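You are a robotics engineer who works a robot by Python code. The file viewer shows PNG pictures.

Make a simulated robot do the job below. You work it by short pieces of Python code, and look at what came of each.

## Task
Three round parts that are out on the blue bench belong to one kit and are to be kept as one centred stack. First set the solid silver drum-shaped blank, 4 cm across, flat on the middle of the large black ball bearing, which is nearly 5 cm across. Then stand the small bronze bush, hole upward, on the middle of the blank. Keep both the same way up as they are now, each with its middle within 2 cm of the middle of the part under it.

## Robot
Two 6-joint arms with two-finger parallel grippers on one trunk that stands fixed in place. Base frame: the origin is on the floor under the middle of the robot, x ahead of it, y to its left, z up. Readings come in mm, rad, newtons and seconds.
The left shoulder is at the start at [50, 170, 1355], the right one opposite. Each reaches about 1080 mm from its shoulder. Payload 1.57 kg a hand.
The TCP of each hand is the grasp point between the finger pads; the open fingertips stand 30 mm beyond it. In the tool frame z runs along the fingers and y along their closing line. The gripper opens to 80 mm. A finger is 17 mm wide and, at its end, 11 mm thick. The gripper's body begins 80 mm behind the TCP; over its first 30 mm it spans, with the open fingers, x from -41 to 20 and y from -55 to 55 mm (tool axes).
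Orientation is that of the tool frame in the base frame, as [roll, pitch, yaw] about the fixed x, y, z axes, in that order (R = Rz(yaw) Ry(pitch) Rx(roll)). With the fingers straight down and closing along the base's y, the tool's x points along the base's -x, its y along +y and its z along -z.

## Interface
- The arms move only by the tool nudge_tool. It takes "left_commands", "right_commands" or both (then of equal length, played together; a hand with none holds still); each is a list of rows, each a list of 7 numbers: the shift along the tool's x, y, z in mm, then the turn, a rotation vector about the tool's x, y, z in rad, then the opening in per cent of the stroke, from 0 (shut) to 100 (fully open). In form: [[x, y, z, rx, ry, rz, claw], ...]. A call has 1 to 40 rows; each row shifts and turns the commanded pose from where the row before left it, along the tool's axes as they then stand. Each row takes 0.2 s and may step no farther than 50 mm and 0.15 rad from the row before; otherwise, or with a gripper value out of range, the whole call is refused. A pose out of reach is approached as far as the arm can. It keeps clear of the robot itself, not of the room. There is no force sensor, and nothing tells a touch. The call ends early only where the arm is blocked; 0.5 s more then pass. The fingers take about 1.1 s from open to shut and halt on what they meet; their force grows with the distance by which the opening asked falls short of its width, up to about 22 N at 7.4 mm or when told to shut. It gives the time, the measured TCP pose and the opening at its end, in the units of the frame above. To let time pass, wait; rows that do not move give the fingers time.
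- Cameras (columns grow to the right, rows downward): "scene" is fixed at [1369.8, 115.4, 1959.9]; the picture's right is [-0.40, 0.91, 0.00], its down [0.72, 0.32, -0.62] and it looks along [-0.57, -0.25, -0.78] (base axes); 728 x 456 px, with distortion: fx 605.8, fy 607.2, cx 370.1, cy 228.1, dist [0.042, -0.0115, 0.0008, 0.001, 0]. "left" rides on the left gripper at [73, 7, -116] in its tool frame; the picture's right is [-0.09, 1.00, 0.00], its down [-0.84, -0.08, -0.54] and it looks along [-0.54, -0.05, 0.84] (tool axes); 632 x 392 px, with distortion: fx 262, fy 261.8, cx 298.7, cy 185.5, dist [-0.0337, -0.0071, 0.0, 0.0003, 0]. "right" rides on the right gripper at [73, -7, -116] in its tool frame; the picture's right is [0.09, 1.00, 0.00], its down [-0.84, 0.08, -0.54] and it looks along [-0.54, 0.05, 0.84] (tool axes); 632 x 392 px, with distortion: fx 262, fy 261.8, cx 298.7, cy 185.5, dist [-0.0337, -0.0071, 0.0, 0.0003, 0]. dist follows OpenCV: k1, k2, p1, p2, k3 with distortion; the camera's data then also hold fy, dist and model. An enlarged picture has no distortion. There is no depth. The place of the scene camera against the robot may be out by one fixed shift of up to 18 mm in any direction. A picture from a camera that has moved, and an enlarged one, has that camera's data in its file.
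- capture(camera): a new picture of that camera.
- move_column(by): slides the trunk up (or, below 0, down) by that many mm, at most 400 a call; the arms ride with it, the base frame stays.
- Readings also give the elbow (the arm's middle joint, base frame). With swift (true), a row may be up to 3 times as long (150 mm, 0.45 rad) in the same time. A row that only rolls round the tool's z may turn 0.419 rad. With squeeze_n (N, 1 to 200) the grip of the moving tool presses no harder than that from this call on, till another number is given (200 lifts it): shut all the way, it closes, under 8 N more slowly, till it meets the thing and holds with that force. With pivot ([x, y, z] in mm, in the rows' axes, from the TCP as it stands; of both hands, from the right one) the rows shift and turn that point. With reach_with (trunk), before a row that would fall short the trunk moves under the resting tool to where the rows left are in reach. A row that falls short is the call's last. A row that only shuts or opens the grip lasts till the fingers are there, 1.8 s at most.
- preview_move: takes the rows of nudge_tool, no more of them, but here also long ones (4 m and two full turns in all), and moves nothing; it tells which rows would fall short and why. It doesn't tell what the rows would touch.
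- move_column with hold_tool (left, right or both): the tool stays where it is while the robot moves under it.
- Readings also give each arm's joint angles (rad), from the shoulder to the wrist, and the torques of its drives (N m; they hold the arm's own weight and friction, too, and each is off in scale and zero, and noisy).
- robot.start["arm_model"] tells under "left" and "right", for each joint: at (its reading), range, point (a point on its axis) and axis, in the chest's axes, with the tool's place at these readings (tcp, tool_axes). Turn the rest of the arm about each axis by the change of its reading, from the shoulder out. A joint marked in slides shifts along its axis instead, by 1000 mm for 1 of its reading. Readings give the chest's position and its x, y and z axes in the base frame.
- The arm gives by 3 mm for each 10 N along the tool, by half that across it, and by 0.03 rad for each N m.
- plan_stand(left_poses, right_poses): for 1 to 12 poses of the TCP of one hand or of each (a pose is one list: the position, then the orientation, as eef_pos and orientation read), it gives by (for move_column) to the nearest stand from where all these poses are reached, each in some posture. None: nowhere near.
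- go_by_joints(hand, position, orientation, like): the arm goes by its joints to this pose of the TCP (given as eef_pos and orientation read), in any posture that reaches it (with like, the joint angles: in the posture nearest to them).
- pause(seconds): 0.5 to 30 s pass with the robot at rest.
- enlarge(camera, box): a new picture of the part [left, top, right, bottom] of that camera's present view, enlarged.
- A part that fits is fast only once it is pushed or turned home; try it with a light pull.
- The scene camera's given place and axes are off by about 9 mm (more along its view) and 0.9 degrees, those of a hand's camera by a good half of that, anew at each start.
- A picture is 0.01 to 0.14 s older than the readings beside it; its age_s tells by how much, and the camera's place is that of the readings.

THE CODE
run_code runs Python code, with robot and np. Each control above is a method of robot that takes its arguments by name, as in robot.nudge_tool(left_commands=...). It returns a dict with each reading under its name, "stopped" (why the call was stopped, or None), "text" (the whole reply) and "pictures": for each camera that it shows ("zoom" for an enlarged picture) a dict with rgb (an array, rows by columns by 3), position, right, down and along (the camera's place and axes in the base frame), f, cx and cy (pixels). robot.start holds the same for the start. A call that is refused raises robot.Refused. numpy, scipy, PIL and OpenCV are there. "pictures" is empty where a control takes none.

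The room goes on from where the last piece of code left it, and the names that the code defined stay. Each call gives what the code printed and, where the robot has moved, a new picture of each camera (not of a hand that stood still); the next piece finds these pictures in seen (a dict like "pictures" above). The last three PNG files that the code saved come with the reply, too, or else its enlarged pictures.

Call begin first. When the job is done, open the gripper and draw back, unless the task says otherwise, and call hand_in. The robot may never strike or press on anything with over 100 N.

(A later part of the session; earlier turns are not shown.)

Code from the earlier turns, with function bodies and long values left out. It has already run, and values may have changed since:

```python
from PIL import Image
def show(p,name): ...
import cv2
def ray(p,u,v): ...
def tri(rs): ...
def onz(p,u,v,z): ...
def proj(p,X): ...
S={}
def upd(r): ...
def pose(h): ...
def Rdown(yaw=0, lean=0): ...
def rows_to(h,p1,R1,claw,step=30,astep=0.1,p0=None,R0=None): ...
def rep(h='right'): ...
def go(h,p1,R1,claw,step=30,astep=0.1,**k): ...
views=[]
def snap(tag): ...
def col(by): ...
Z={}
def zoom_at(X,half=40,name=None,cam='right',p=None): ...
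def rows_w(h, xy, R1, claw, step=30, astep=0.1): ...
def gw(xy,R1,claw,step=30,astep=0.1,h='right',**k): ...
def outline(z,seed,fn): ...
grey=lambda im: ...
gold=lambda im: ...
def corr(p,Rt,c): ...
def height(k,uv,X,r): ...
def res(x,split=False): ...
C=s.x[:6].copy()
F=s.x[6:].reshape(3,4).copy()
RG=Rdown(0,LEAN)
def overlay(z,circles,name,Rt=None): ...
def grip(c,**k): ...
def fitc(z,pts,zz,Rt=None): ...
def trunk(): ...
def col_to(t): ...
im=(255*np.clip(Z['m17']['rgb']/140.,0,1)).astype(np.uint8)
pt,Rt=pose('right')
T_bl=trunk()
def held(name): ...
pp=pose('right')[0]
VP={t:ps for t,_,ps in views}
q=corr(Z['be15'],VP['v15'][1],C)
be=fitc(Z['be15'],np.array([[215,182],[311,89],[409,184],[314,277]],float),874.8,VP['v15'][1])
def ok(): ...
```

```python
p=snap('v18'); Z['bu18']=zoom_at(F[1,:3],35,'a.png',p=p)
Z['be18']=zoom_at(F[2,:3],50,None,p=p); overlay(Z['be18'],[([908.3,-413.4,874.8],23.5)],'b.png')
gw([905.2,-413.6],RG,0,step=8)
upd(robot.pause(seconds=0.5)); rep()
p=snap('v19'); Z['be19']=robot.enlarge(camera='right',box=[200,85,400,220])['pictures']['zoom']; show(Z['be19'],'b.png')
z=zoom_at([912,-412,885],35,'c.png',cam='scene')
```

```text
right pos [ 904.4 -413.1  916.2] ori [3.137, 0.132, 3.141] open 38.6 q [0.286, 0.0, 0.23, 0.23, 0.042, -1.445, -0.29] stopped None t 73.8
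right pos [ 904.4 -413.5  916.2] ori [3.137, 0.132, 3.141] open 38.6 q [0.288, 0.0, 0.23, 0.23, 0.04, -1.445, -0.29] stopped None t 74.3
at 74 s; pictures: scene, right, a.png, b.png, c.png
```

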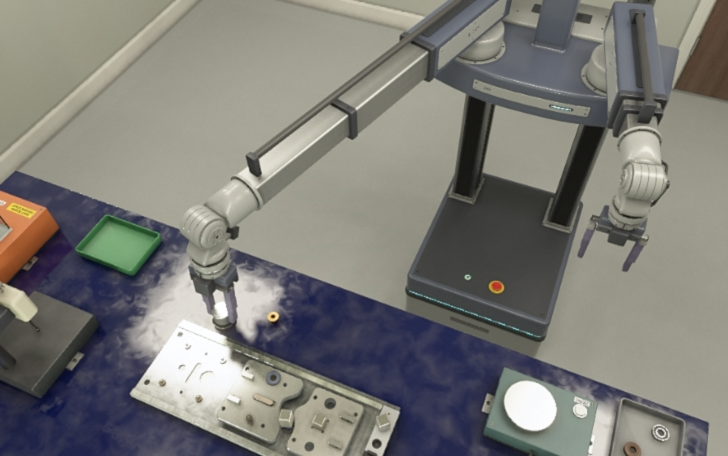

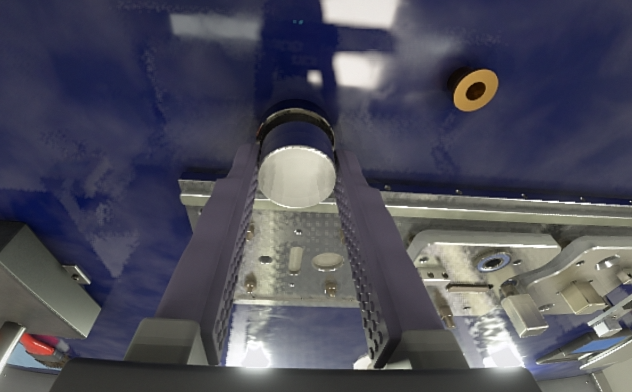

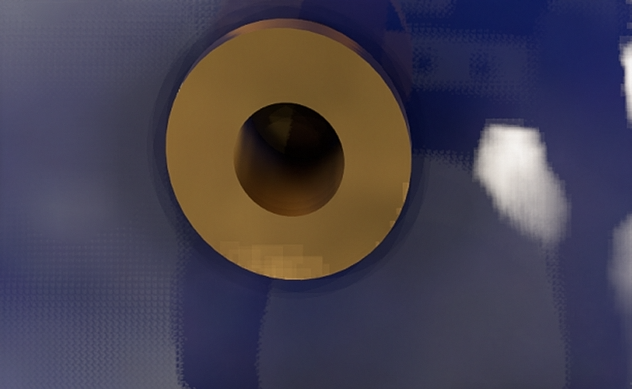

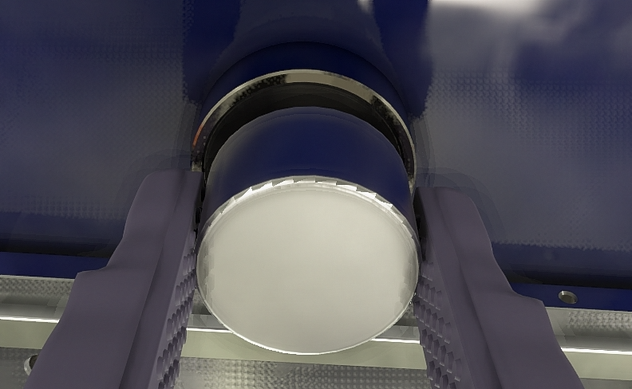

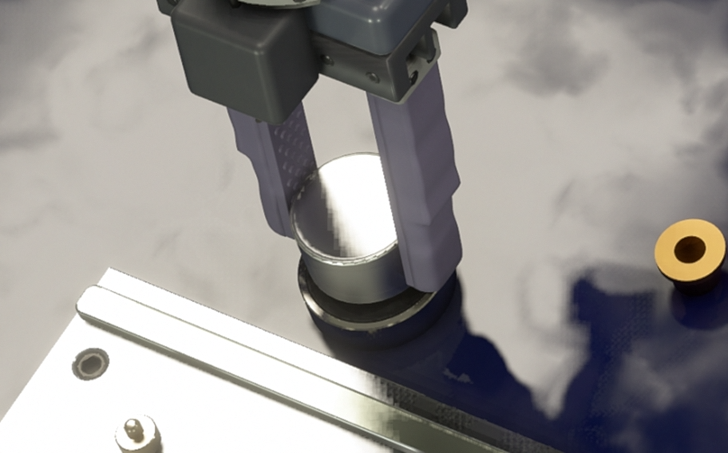

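```python
zt=pose('right')[0][2]
print('blank',fitc(Z['be19'],outline(Z['be19'],(308,265),grey),zt-9.6))
print('bearing',fitc(Z['be19'],np.array([(193,160),(205,118),(240,84),(298,69),(360,86),(400,122),(415,170)],float),zt-9.6-25-9+0.5))
col_to(T_bl-17)
p=snap('v20'); Z['be20']=robot.enlarge(camera='right',box=[215,100,375,220])['pictures']['zoom']; show(Z['be20'],'b.png')
z=zoom_at([912,-412,885],30,'c.png',cam='scene')
```

```text
blank [ 924.802 -411.272   30.634]
bearing [ 909.259 -412.588   23.319]
right pos [ 905.6 -412.4  911.8] ori [3.137, 0.13, 3.141] open 38.6 q [0.286, 0.0, 0.23, 0.23, 0.04, -1.447, -0.29] stopped None t 75.1
trunk -636.0
at 75 s; pictures: scene, right, left, b.png, c.png
```

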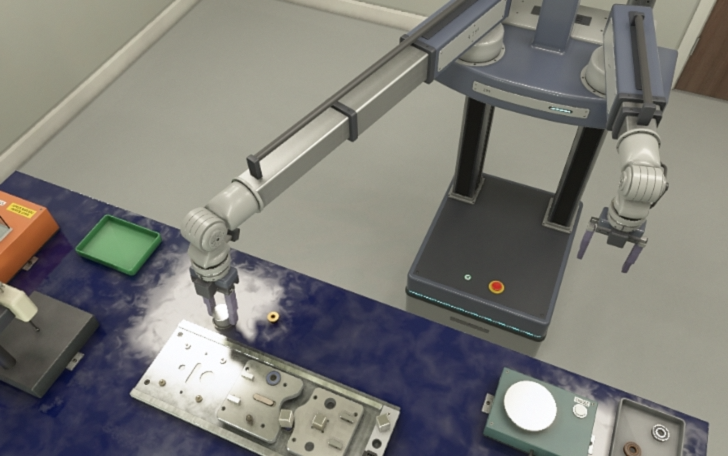

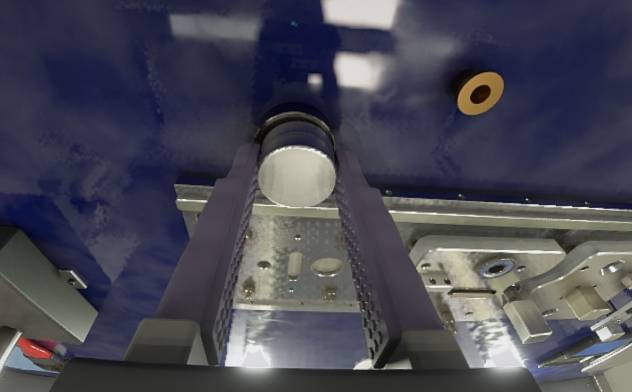

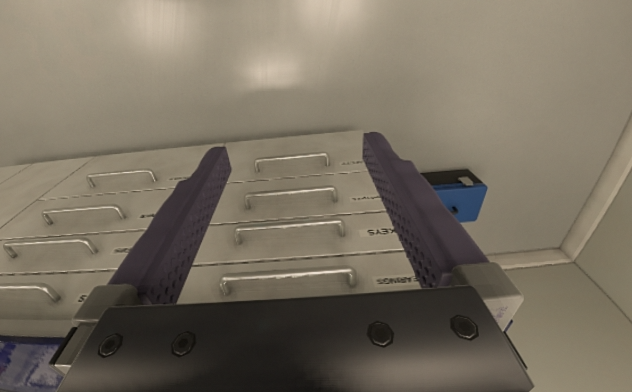

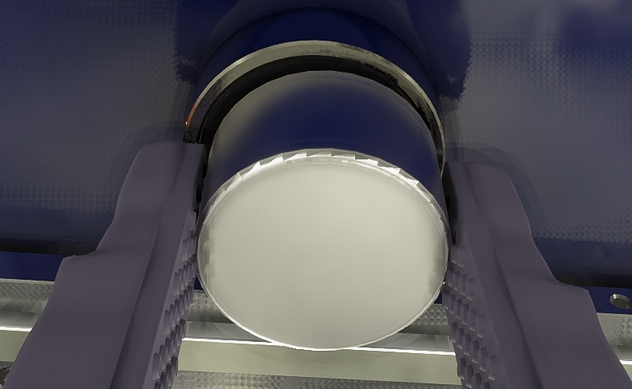

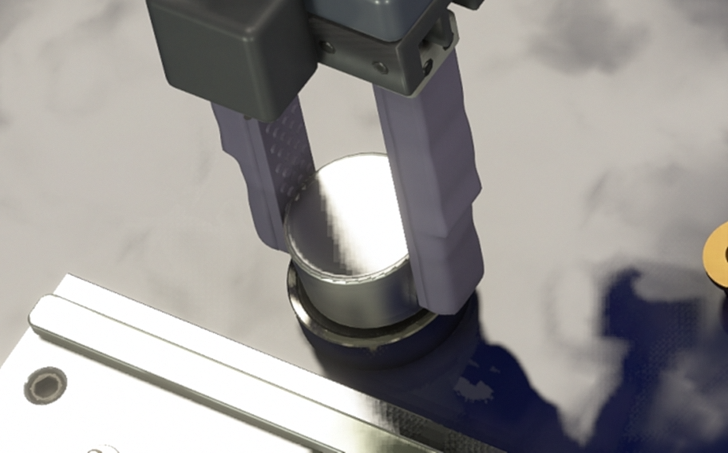

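```python
zt=pose('right')[0][2]
a=fitc(Z['be20'],np.array([(198,250),(320,149),(448,255),(320,350)],float),zt-9.6)
b=fitc(Z['be20'],np.array([(184,136),(196,100),(240,59),(310,40),(380,57),(428,100),(444,155)],float),zt-9.6-25-3+0.5)
print(a,b)
if np.linalg.norm(a[:2]-b[:2])<3:
    col_to(T_bl-13.6)
    upd(robot.pause(seconds=0.5))
    Z['h5']=held('a.png')
    upd(robot.nudge_tool(right_commands=[[0,0,0,0,0,0,c] for c in (42,46,50,54,60,68,76,80)])); rep()
    upd(robot.pause(seconds=0.7)); rep()
    Z['h6']=held('b.png')
    z=zoom_at([912,-412,885],30,'c.png',cam='scene')
```

```text
[ 907.419 -411.96    19.559] [ 907.646 -413.681   23.349]
right pos [ 904.8 -414.2  909.8] ori [3.139, 0.132, -3.14] open 38.6 q [0.286, 0.0, 0.23, 0.23, 0.038, -1.445, -0.29] stopped None t 75.8
trunk -633.0
right pos [ 903.7 -413.1  908.4] ori [3.136, 0.134, 3.141] open 63.6 q [0.288, 0.0, 0.23, 0.23, 0.044, -1.445, -0.291] stopped None t 79.4
right pos [ 903.7 -413.1  908.4] ori [3.136, 0.134, 3.141] open 63.6 q [0.288, 0.0, 0.23, 0.23, 0.044, -1.445, -0.291] stopped None t 80.1
at 80 s; pictures: scene, right, left, a.png, b.png, c.png
```

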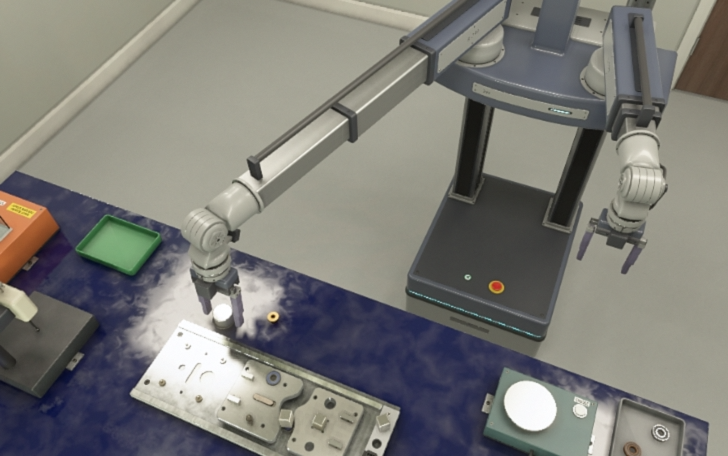

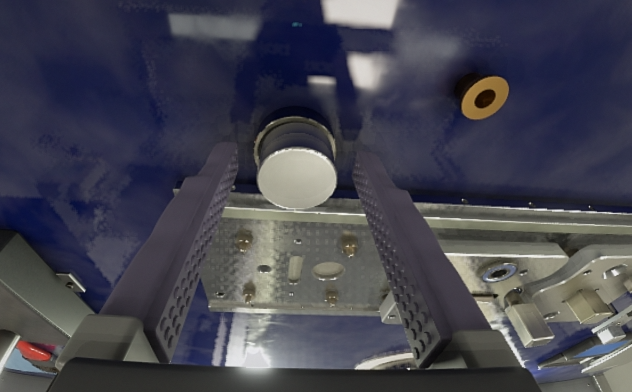

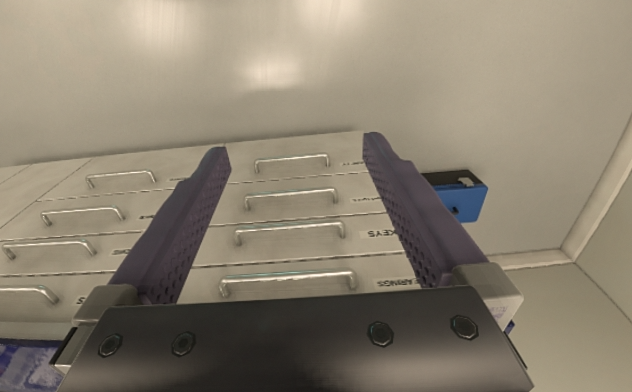

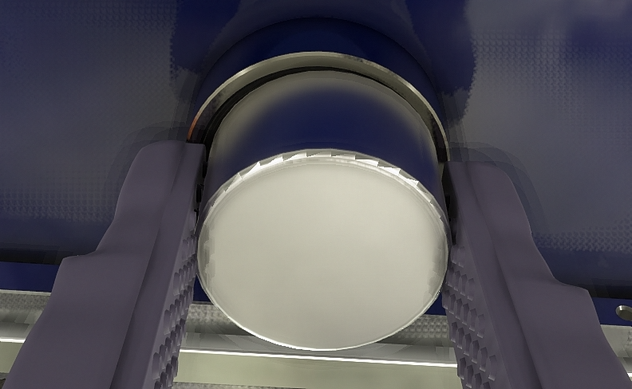

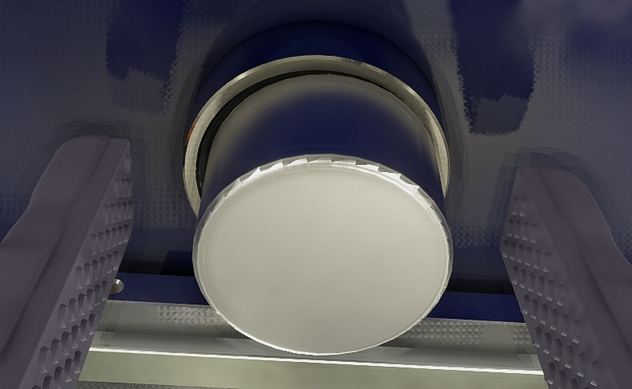

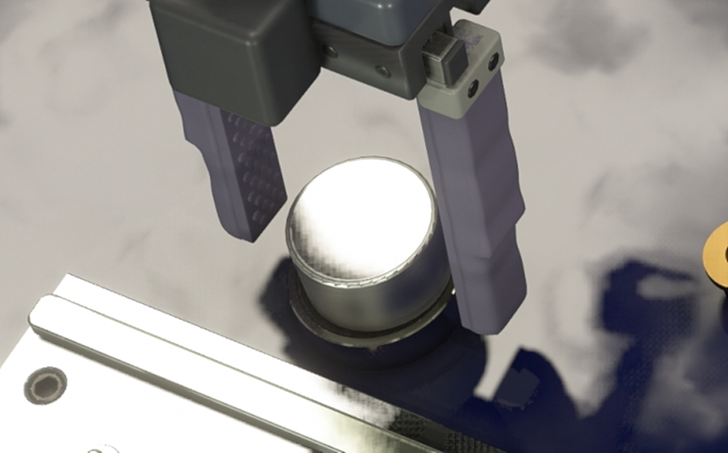

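```python
col_to(-680)
p=snap('v21'); Z['st21']=zoom_at([908,-413,890],55,'a.png',p=p)
VP={t:ps for t,_,ps in views}
bu=fitc(Z['bu18'],np.array([(166,147),(287,28),(411,160),(293,280)],float),876.5,VP['v18'][1]); print('bush',bu)
gw([bu[0]-2.7,bu[1]],RG,60,step=20)
upd(robot.pause(seconds=0.5)); rep()
p=snap('v22'); Z['bu22']=zoom_at([*bu[:2],876],33,'b.png',p=p)
Z['st22']=zoom_at([908,-413,890],50,'c.png',p=p)
```

```text
right pos [ 904.8 -412.5  954.5] ori [3.136, 0.134, 3.141] open 63.6 q [0.288, 0.0, 0.23, 0.23, 0.044, -1.443, -0.291] stopped None t 81.3
trunk -680.0
bush [ 866.432 -324.283   11.101]
right pos [ 863.4 -325.5  955. ] ori [-3.142, 0.124, 3.141] open 47.5 q [0.195, 0.0, 0.201, 0.201, 0.026, -1.45, -0.197] stopped None t 83.0
right pos [ 863.3 -325.4  955.1] ori [-3.142, 0.124, 3.141] open 47.5 q [0.195, 0.0, 0.201, 0.201, 0.026, -1.45, -0.197] stopped None t 83.6
at 84 s; pictures: scene, right, left, a.png, b.png, c.png
```

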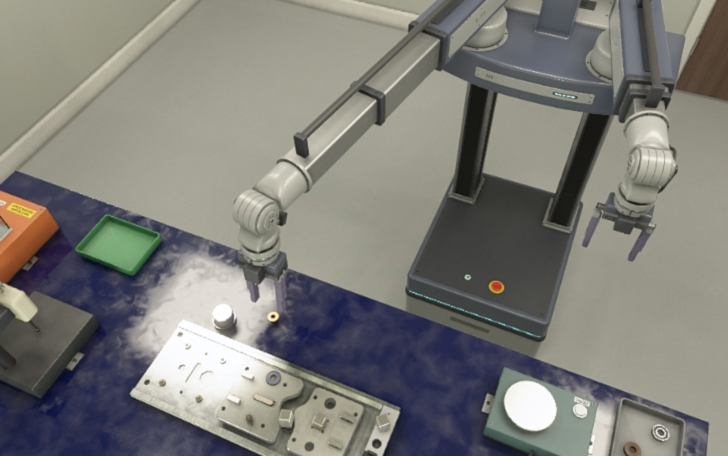

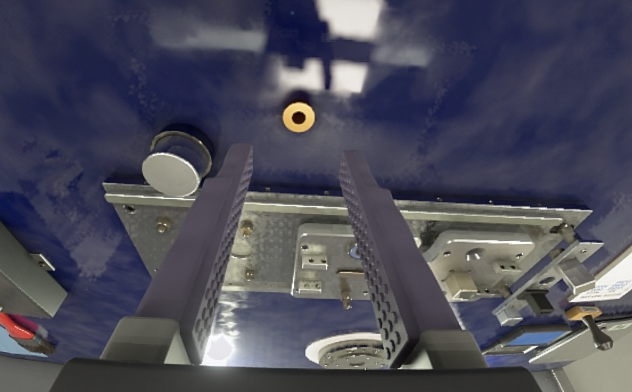

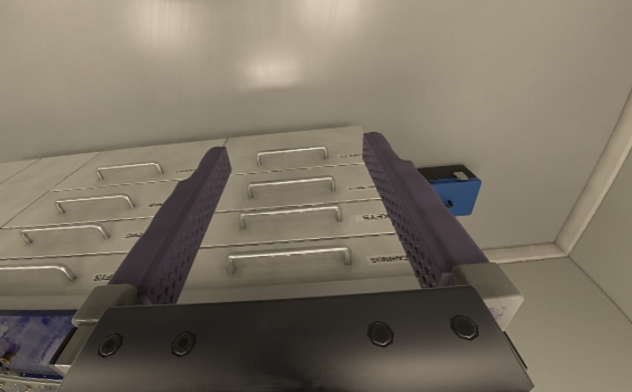

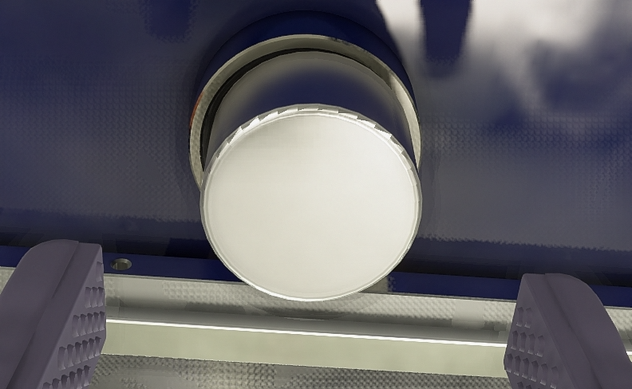

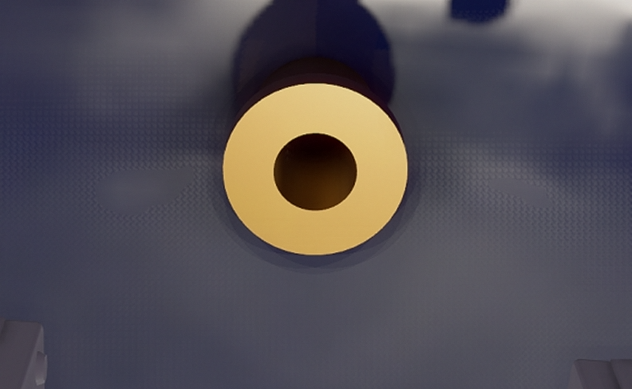

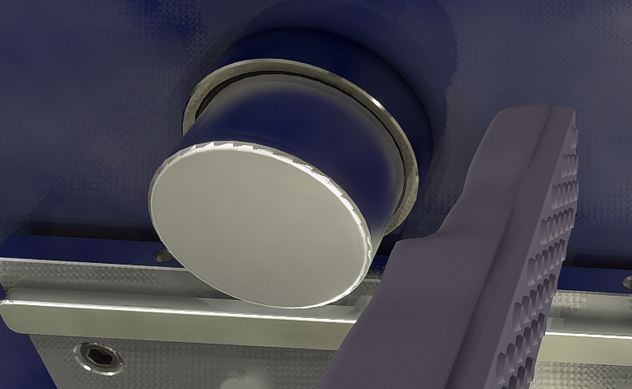

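```python
VP={t:ps for t,_,ps in views}
pa=np.array([(200,203),(308,104),(422,205),(313,301)],float); pb=np.array([(149,195),(225,142),(290,157),(345,199),(372,250),(350,294),(300,309),(230,295),(170,252)],float)
for zz in(897,899,901):
    print(zz,fitc(Z['st21'],pa,zz,VP['v21'][1]),fitc(Z['st22'],pb,zz,VP['v22'][1]))
print('bearing',fitc(Z['st21'],np.array([(190,140),(205,87),(250,45),(305,34),(365,50),(405,90),(422,150)],float),874.5,VP['v21'][1]))
bu=fitc(Z['bu22'],outline(Z['bu22'],(245,170),gold),876.5); print('bush',bu)
gw([bu[0]-2.6,bu[1]-0.3],RG,50)
col_to(-640)
col_to(-619.6)
p=snap('v23'); Z['bu23']=robot.enlarge(camera='right',box=[235,115,355,190])['pictures']['zoom']; show(Z['bu23'],'a.png')
bu2=fitc(Z['bu23'],outline(Z['bu23'],(245,220),lambda im:(im[...,0]>70)&(im[...,0]-im[...,2]>30)),876.5); print(bu2,bu2[:2]-pose('right')[0][:2])
z=zoom_at([868,-324,880],30,'c.png',cam='scene')
```

```text
897 [ 908.797 -413.335   20.374] [ 908.479 -414.666   20.081]
899 [ 907.676 -413.427   20.103] [ 906.825 -413.563   19.814]
901 [ 906.555 -413.519   19.832] [ 905.171 -412.46    19.547]
bearing [ 908.067 -414.519   23.407]
bush [ 865.365 -323.98    11.002]
right pos [ 863.2 -324.8  955.6] ori [-3.141, 0.132, -3.141] open 39.5 q [0.194, 0.0, 0.199, 0.199, 0.024, -1.44, -0.195] stopped None t 84.4
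right pos [ 861.2 -323.7  913.9] ori [-3.141, 0.132, -3.141] open 39.5 q [0.194, 0.0, 0.199, 0.199, 0.024, -1.438, -0.195] stopped None t 85.3
trunk -640.0
right pos [ 861.7 -324.6  895.2] ori [-3.141, 0.132, -3.141] open 39.5 q [0.194, 0.0, 0.199, 0.199, 0.024, -1.44, -0.195] stopped None t 86.4
trunk -619.0
[ 860.213 -325.294   45.896] [-1.487 -0.694]
at 86 s; pictures: scene, right, left, a.png, c.png
```

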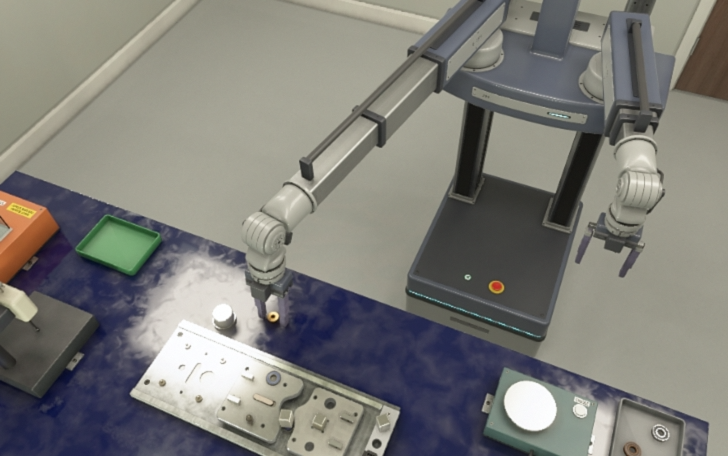

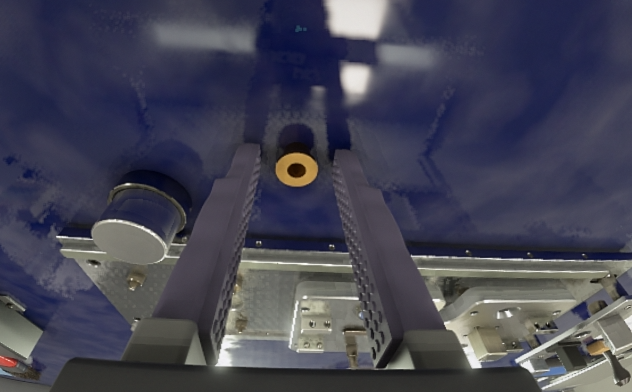

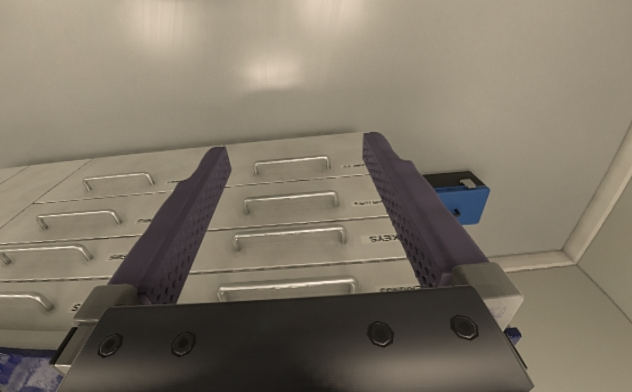

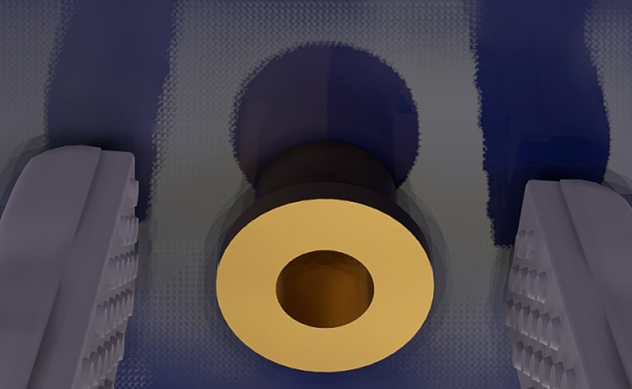

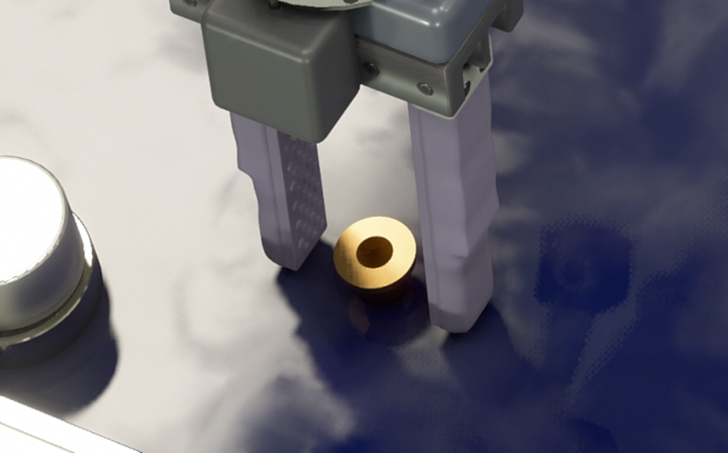

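```python
bu2=fitc(Z['bu23'],np.array([(217,283),(328,199),(433,289),(323,372)],float),876.5); off=bu2[:2]-pose('right')[0][:2]; print(bu2,off)
upd(robot.nudge_tool(right_commands=[[0,0,0,0,0,0,c] for c in (44,38,34,30,26,22,16,8,0)])); rep()
upd(robot.pause(seconds=1.0)); rep()
T_bu=trunk(); G_bu=pose('right')
def held2(name):
    z=robot.enlarge(camera='right',box=[235,115,355,190])['pictures']['zoom']; show(z,name); return z
Z['g0']=held2('a.png')
col(5)
pp=pose('right')[0]
if 17<S['right_opening']<24:
    gw([pp[0]+20,pp[1]-20],RG,0,step=6)
Z['g1']=held2('b.png')
z=zoom_at([888,-344,880],30,'c.png',cam='scene')
```

```text
[ 867.512 -323.841   11.071] [5.812 0.759]
right pos [ 861.6 -324.7  895.1] ori [-3.139, 0.129, -3.139] open 20.9 q [0.194, 0.0, 0.199, 0.199, 0.024, -1.443, -0.195] stopped None t 88.5
right pos [ 861.6 -324.8  895.1] ori [-3.139, 0.129, -3.139] open 20.9 q [0.194, 0.0, 0.199, 0.199, 0.024, -1.443, -0.195] stopped None t 89.5
right pos [ 862.4 -323.3  899.9] ori [-3.139, 0.129, -3.139] open 20.9 q [0.192, 0.0, 0.199, 0.199, 0.024, -1.443, -0.195] stopped None t 90.4
right pos [ 881.8 -342.8  898.9] ori [-3.14, 0.128, -3.141] open 20.9 q [0.211, 0.0, 0.211, 0.211, 0.026, -1.445, -0.215] stopped None t 91.8
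at 92 s; pictures: scene, right, left, a.png, b.png, c.png
```

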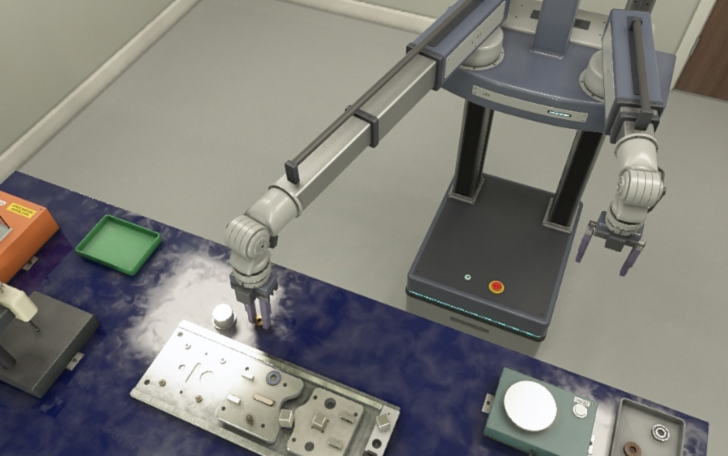

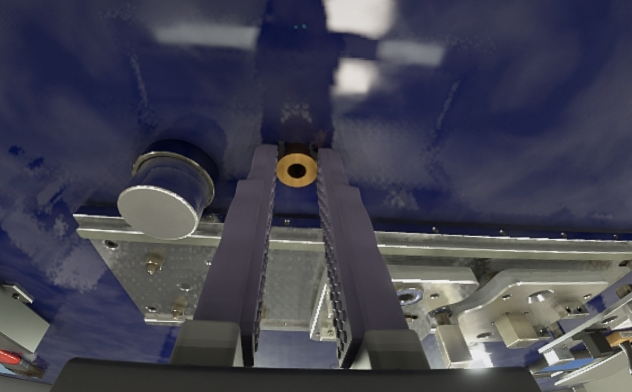

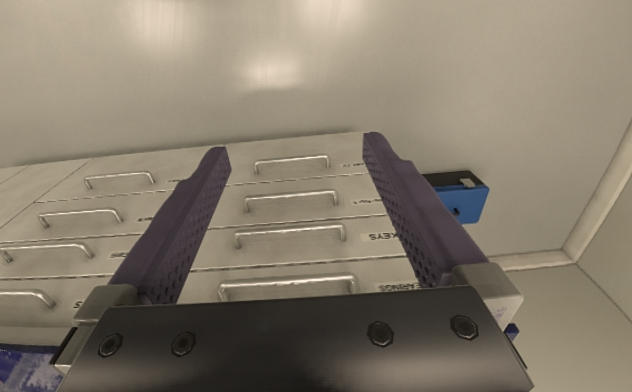

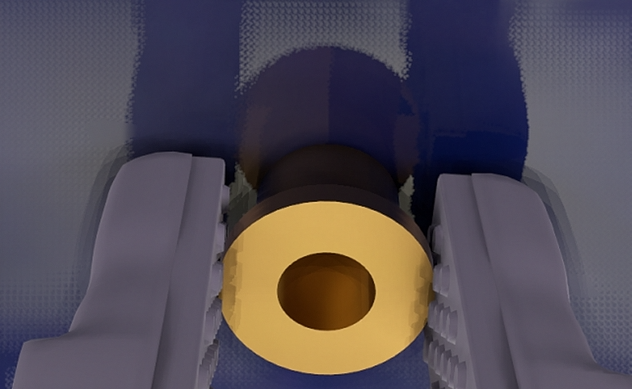

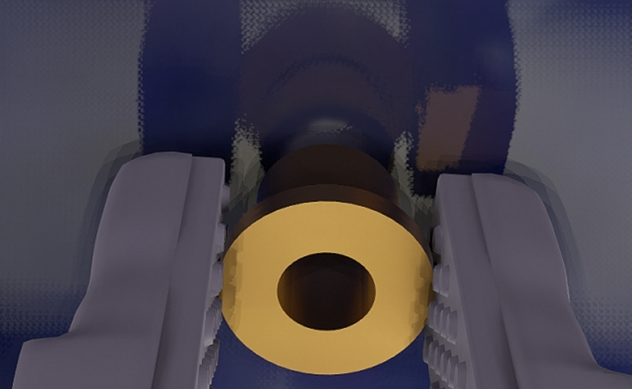

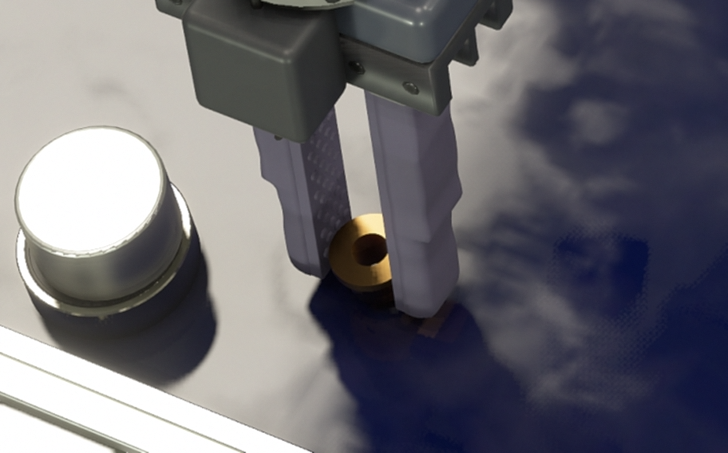

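```python
def okb(): return 17<S['right_opening']<24
col_to(T_bu-46)
Z['g2']=held2('a.png')
if okb():
    gw([902.1,-414.1],RG,0,step=7)
    upd(robot.pause(seconds=0.5)); rep()
p=snap('v24'); Z['st24']=robot.enlarge(camera='right',box=[215,100,375,200])['pictures']['zoom']; show(Z['st24'],'b.png')
z=zoom_at([912,-412,905],30,'c.png',cam='scene')
```

```text
right pos [ 883.3 -342.8  940.2] ori [3.142, 0.13, -3.14] open 20.9 q [0.211, 0.0, 0.211, 0.211, 0.026, -1.443, -0.215] stopped None t 92.7
trunk -665.0
right pos [ 901.4 -414.5  939.7] ori [3.14, 0.129, 3.135] open 20.9 q [0.29, 0.0, 0.229, 0.229, 0.037, -1.445, -0.283] stopped None t 95.3
right pos [ 901.1 -414.8  939.8] ori [-3.141, 0.129, 3.135] open 20.9 q [0.29, 0.0, 0.229, 0.229, 0.035, -1.445, -0.283] stopped None t 95.8
at 96 s; pictures: scene, right, left, a.png, b.png, c.png
```

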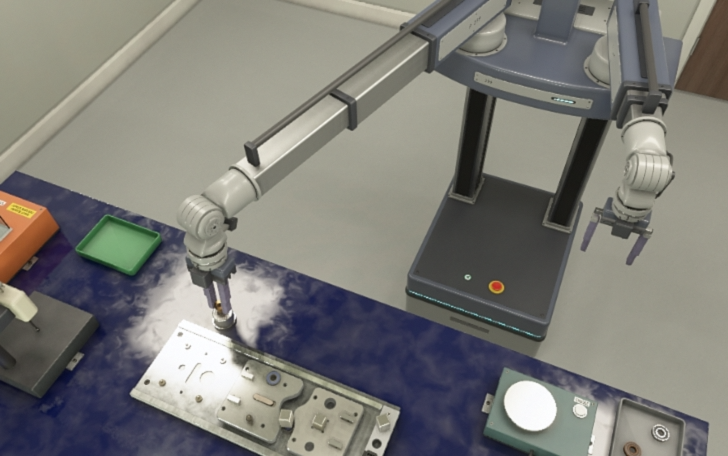

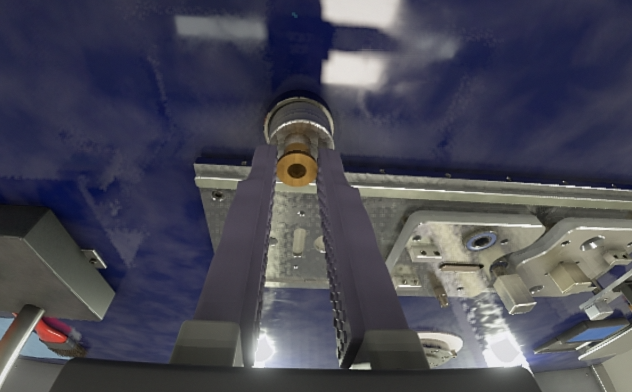

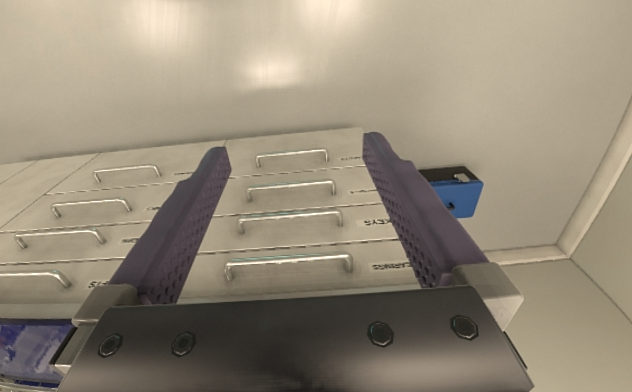

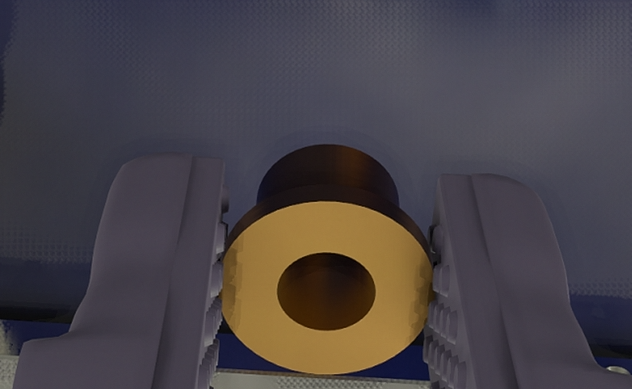

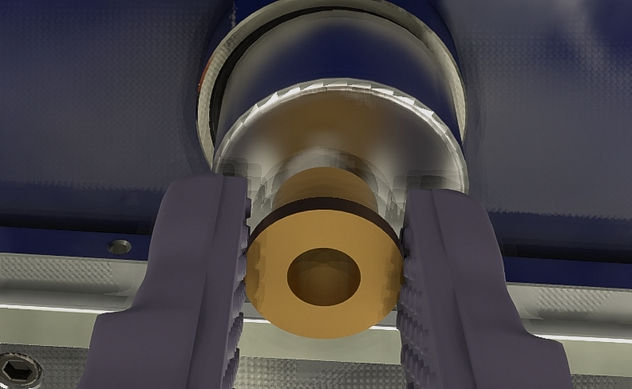

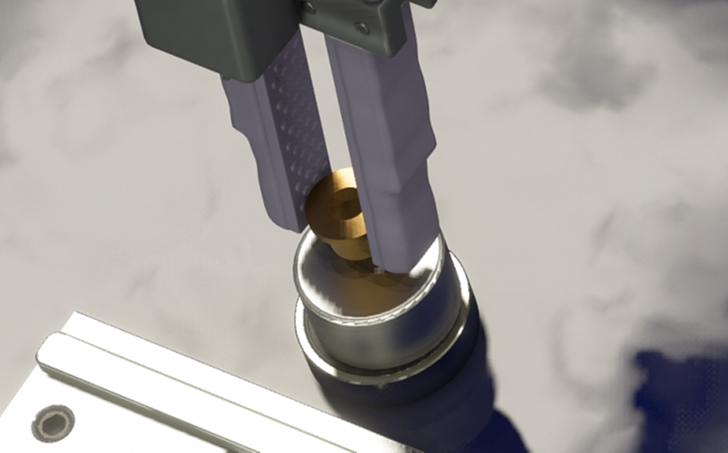

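```python
zt=pose('right')[0][2]
a=fitc(Z['st24'],np.array([(245,272),(325,210),(402,275),(323,338)],float),zt-18.5)
b=fitc(Z['st24'],np.array([(213,172),(228,128),(270,93),(335,77),(400,91),(448,130),(468,185)],float),zt-18.5-16-7-0.7)
print('bush',a,'blank',b)
d=b[:2]-a[:2]
if np.linalg.norm(d)<5:
    pp=pose('right')[0]
    gw(pp[:2]+d,RG,0)
    col_to(T_bu-41.3)
p=snap('v25'); Z['st25']=robot.enlarge(camera='right',box=[235,110,360,190])['pictures']['zoom']; show(Z['st25'],'b.png')
z=zoom_at([912,-412,905],25,'c.png',cam='scene')
```

```text
bush [ 908.298 -414.735   10.974] blank [ 909.966 -412.4     20.154]
right pos [ 903.5 -412.6  941.1] ori [-3.141, 0.129, -3.141] open 20.9 q [0.286, 0.0, 0.229, 0.229, 0.037, -1.445, -0.29] stopped None t 96.4
right pos [ 902.5 -411.9  936.4] ori [-3.141, 0.127, 3.141] open 20.9 q [0.286, 0.0, 0.23, 0.23, 0.035, -1.447, -0.29] stopped None t 97.2
trunk -660.0
at 97 s; pictures: scene, right, left, b.png, c.png
```

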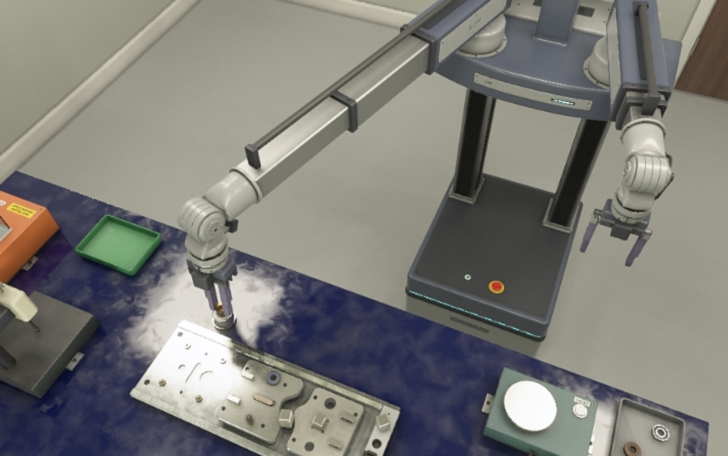

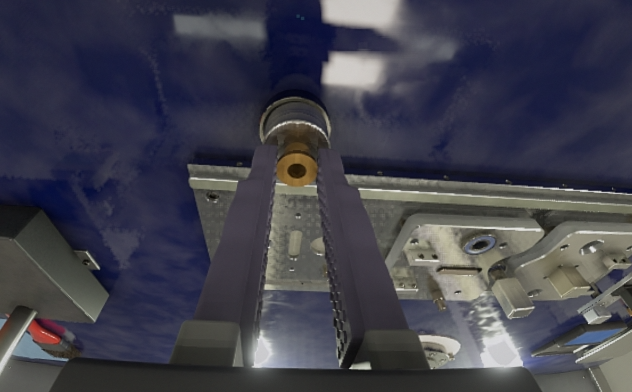

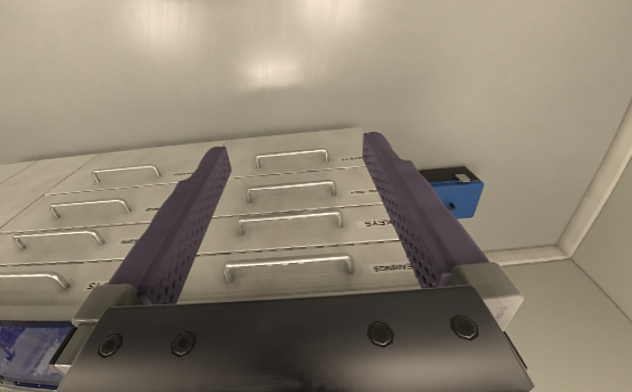

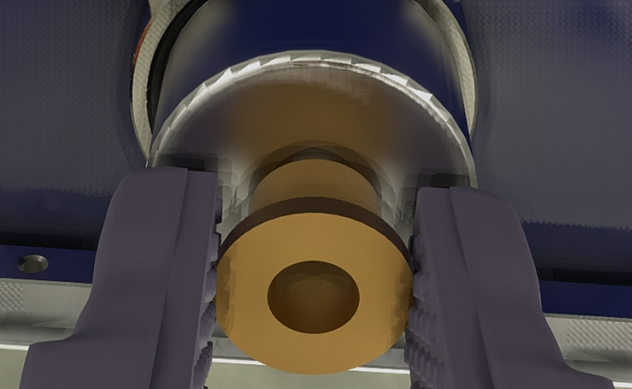

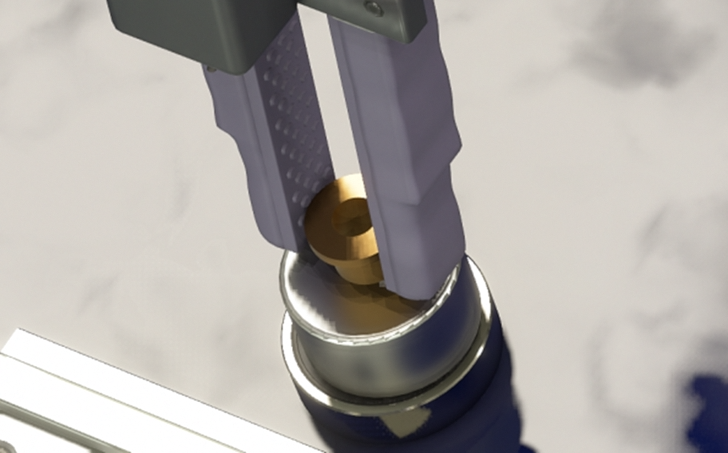

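```python
col(-2.0); print(trunk())
upd(robot.pause(seconds=0.5))
Z['st26']=robot.enlarge(camera='right',box=[235,110,360,190])['pictures']['zoom']; show(Z['st26'],'b.png')
z=zoom_at([912,-412,905],25,'c.png',cam='scene')
```

```text
right pos [ 903.8 -412.3  933.7] ori [3.14, 0.129, -3.14] open 20.9 q [0.286, 0.0, 0.229, 0.229, 0.037, -1.447, -0.29] stopped None t 97.9
-658.0
at 98 s; pictures: scene, b.png, c.png
```

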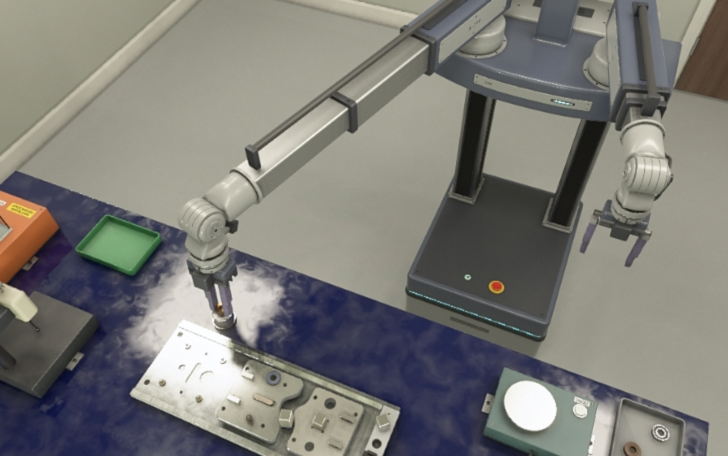

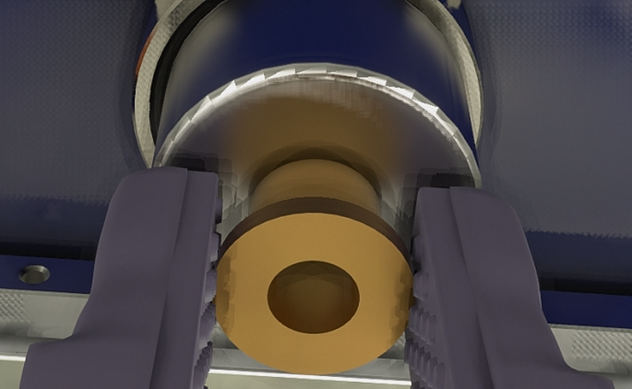

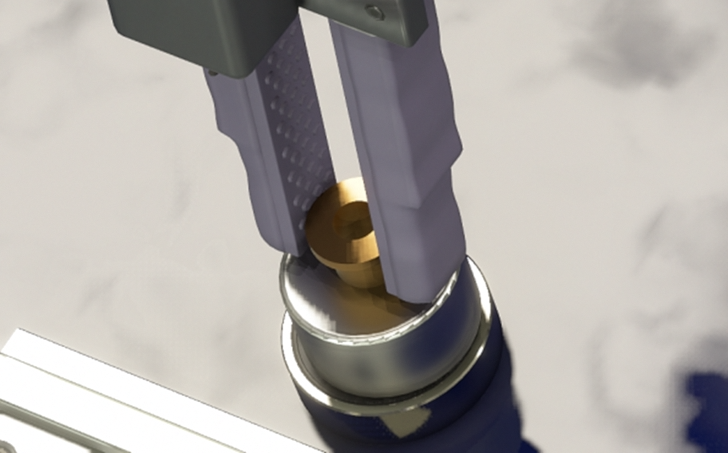

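```python
upd(robot.nudge_tool(right_commands=[[0,0,0,0,0,0,c] for c in (18,23,28,33,40,50,60,70)])); rep()
upd(robot.pause(seconds=0.8)); rep()
Z['st27']=robot.enlarge(camera='right',box=[235,110,360,190])['pictures']['zoom']; show(Z['st27'],'a.png')
col(60)
p=snap('v28'); Z['st28']=zoom_at([908,-413,900],45,'b.png',p=p)
z=zoom_at([912,-412,898],30,'c.png',cam='scene')
```

```text
right pos [ 904.2 -412.2  933.4] ori [3.139, 0.129, 3.141] open 55.7 q [0.288, 0.0, 0.23, 0.23, 0.038, -1.447, -0.29] stopped None t 100.7
right pos [ 904.2 -412.1  933.4] ori [3.139, 0.129, 3.141] open 55.7 q [0.288, 0.0, 0.23, 0.23, 0.038, -1.447, -0.29] stopped None t 101.5
right pos [ 903.6 -412.2  994.2] ori [3.139, 0.129, 3.141] open 55.7 q [0.288, 0.0, 0.23, 0.23, 0.038, -1.447, -0.29] stopped None t 102.9
at 103 s; pictures: scene, right, left, a.png, b.png, c.png
```

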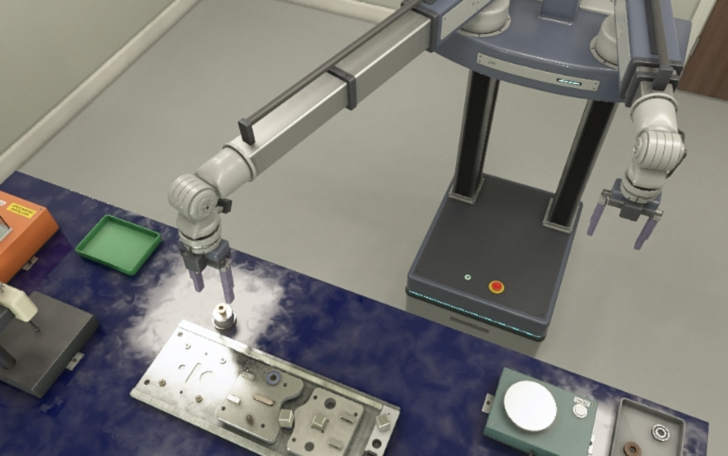

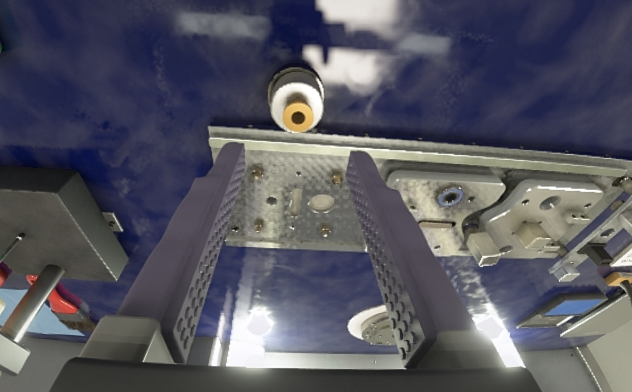

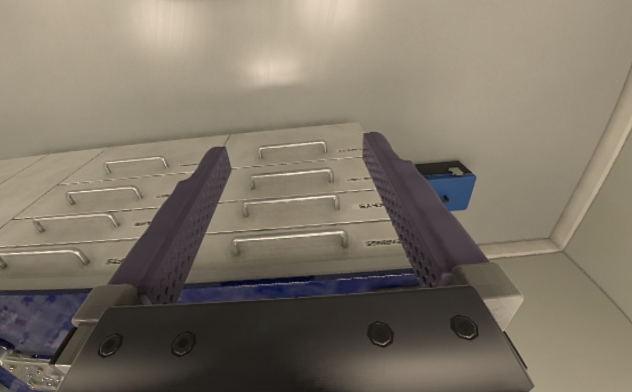

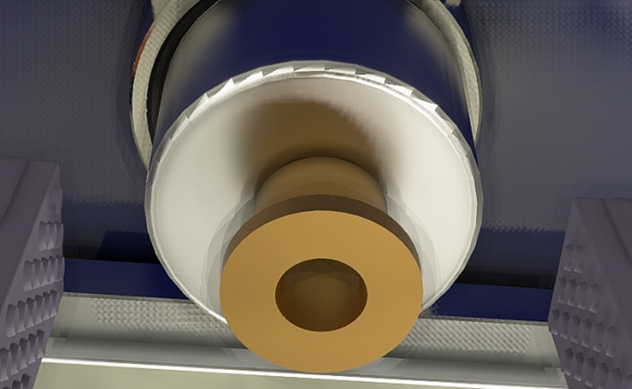

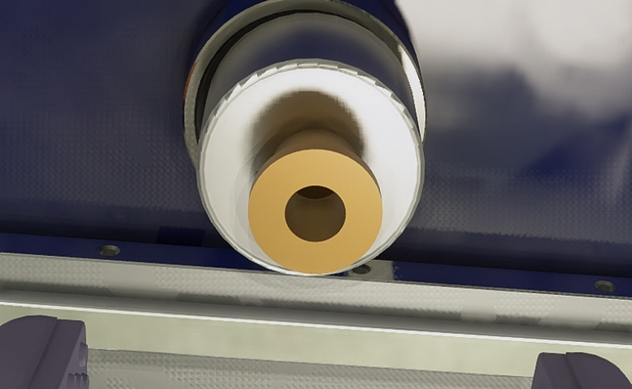

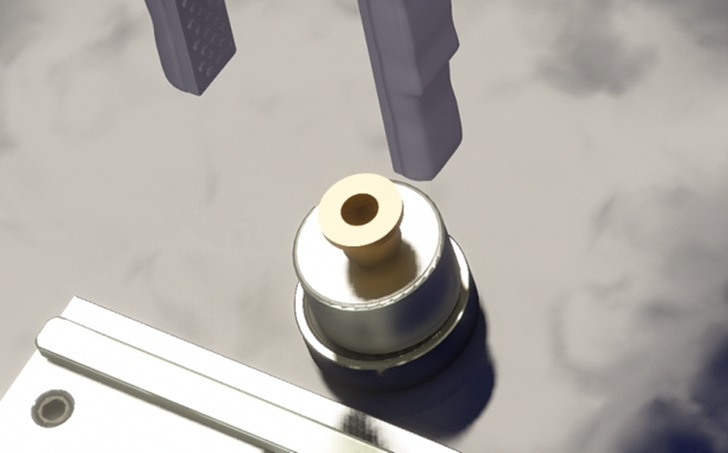

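```python
a=fitc(Z['st28'],np.array([(248,210),(316,149),(382,212),(315,274)],float),916)
b=fitc(Z['st28'],np.array([(198,165),(310,59),(425,168),(250,259),(380,252)],float),899.3)
c=fitc(Z['st28'],np.array([(184,110),(196,58),(235,14),(375,15),(412,58),(426,112)],float),874.5)
print('bush',a,'blank',b,'bearing',c,np.linalg.norm(a[:2]-b[:2]),np.linalg.norm(b[:2]-c[:2]))
col(100)
gw([620,-420],Rdown(0),100,step=30)
upd(robot.pause(seconds=3))
z=zoom_at([912,-412,898],30,'a.png',cam='scene')
z=zoom_at([908,-413,895],33,'b.png')
sc=robot.capture(camera='scene')['pictures']['scene']
Image.fromarray(np.vstack([robot.start['pictures']['scene']['rgb'][160:],sc['rgb'][160:]])).save('c.png')
```

```text
bush [ 906.361 -412.277   10.948] blank [ 907.048 -412.863   19.798] bearing [ 907.307 -414.026   23.166] 0.9034445557752713 1.1916963873603583
right pos [ 901.3 -412.7 1094.2] ori [3.139, 0.129, 3.141] open 55.7 q [0.286, 0.0, 0.229, 0.229, 0.038, -1.447, -0.29] stopped None t 104.6
right pos [ 621.  -419.3 1092.5] ori [-3.14, 0.006, -3.14] open 79.8 q [0.414, 0.0, 0.11, 0.11, 0.0, -1.564, -0.414] stopped None t 107.2
at 110 s; pictures: scene, right, left, a.png, b.png, c.png
```

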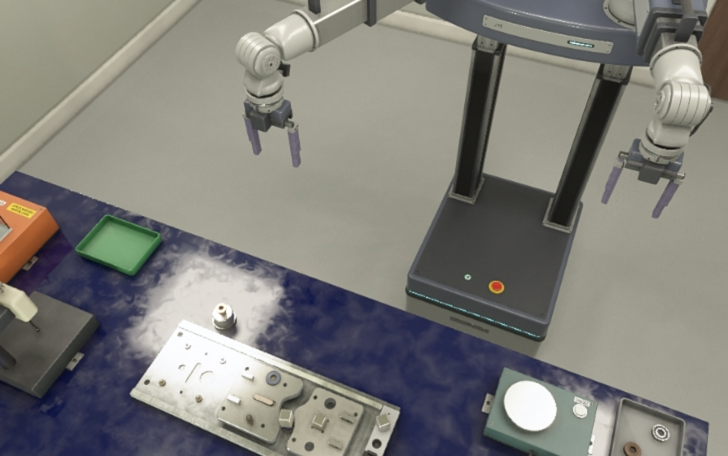

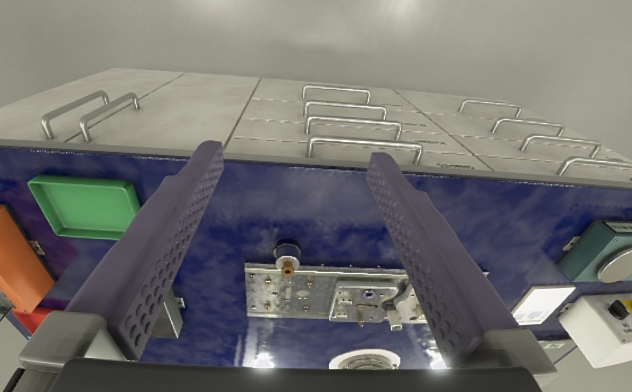

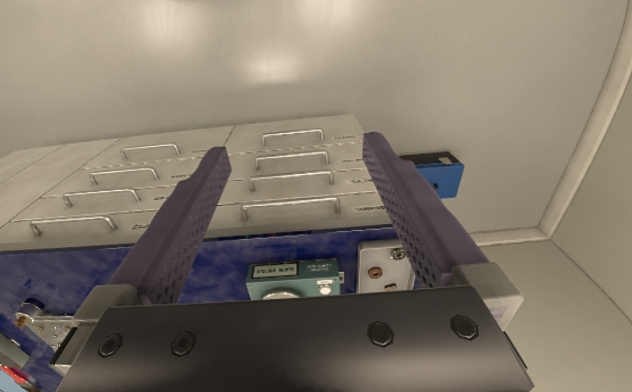

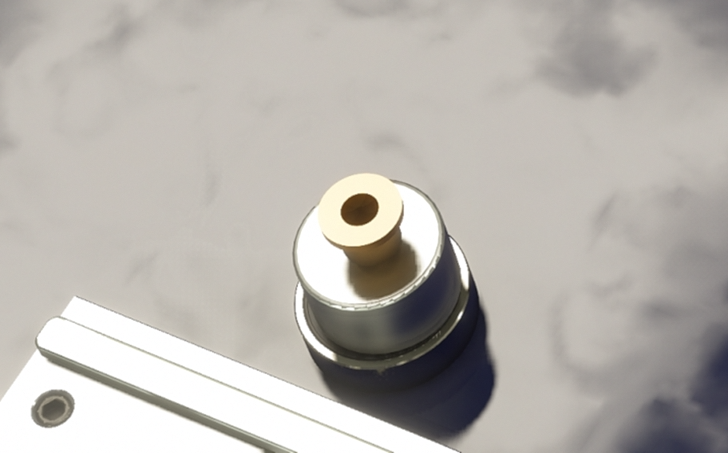

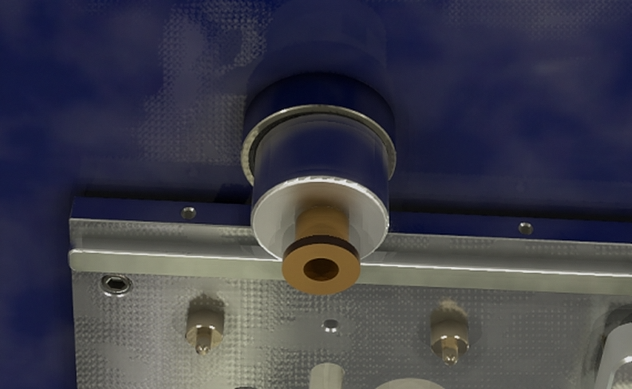

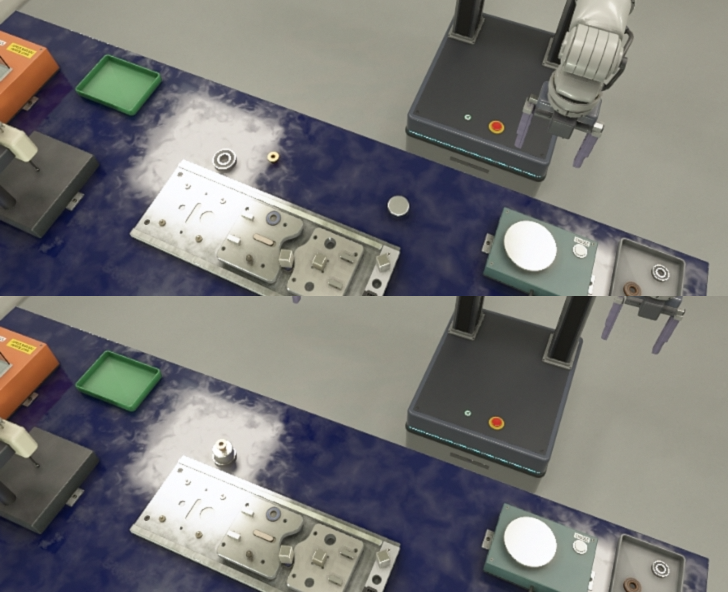

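Request:
hand_in()

```text
Handed in.
```

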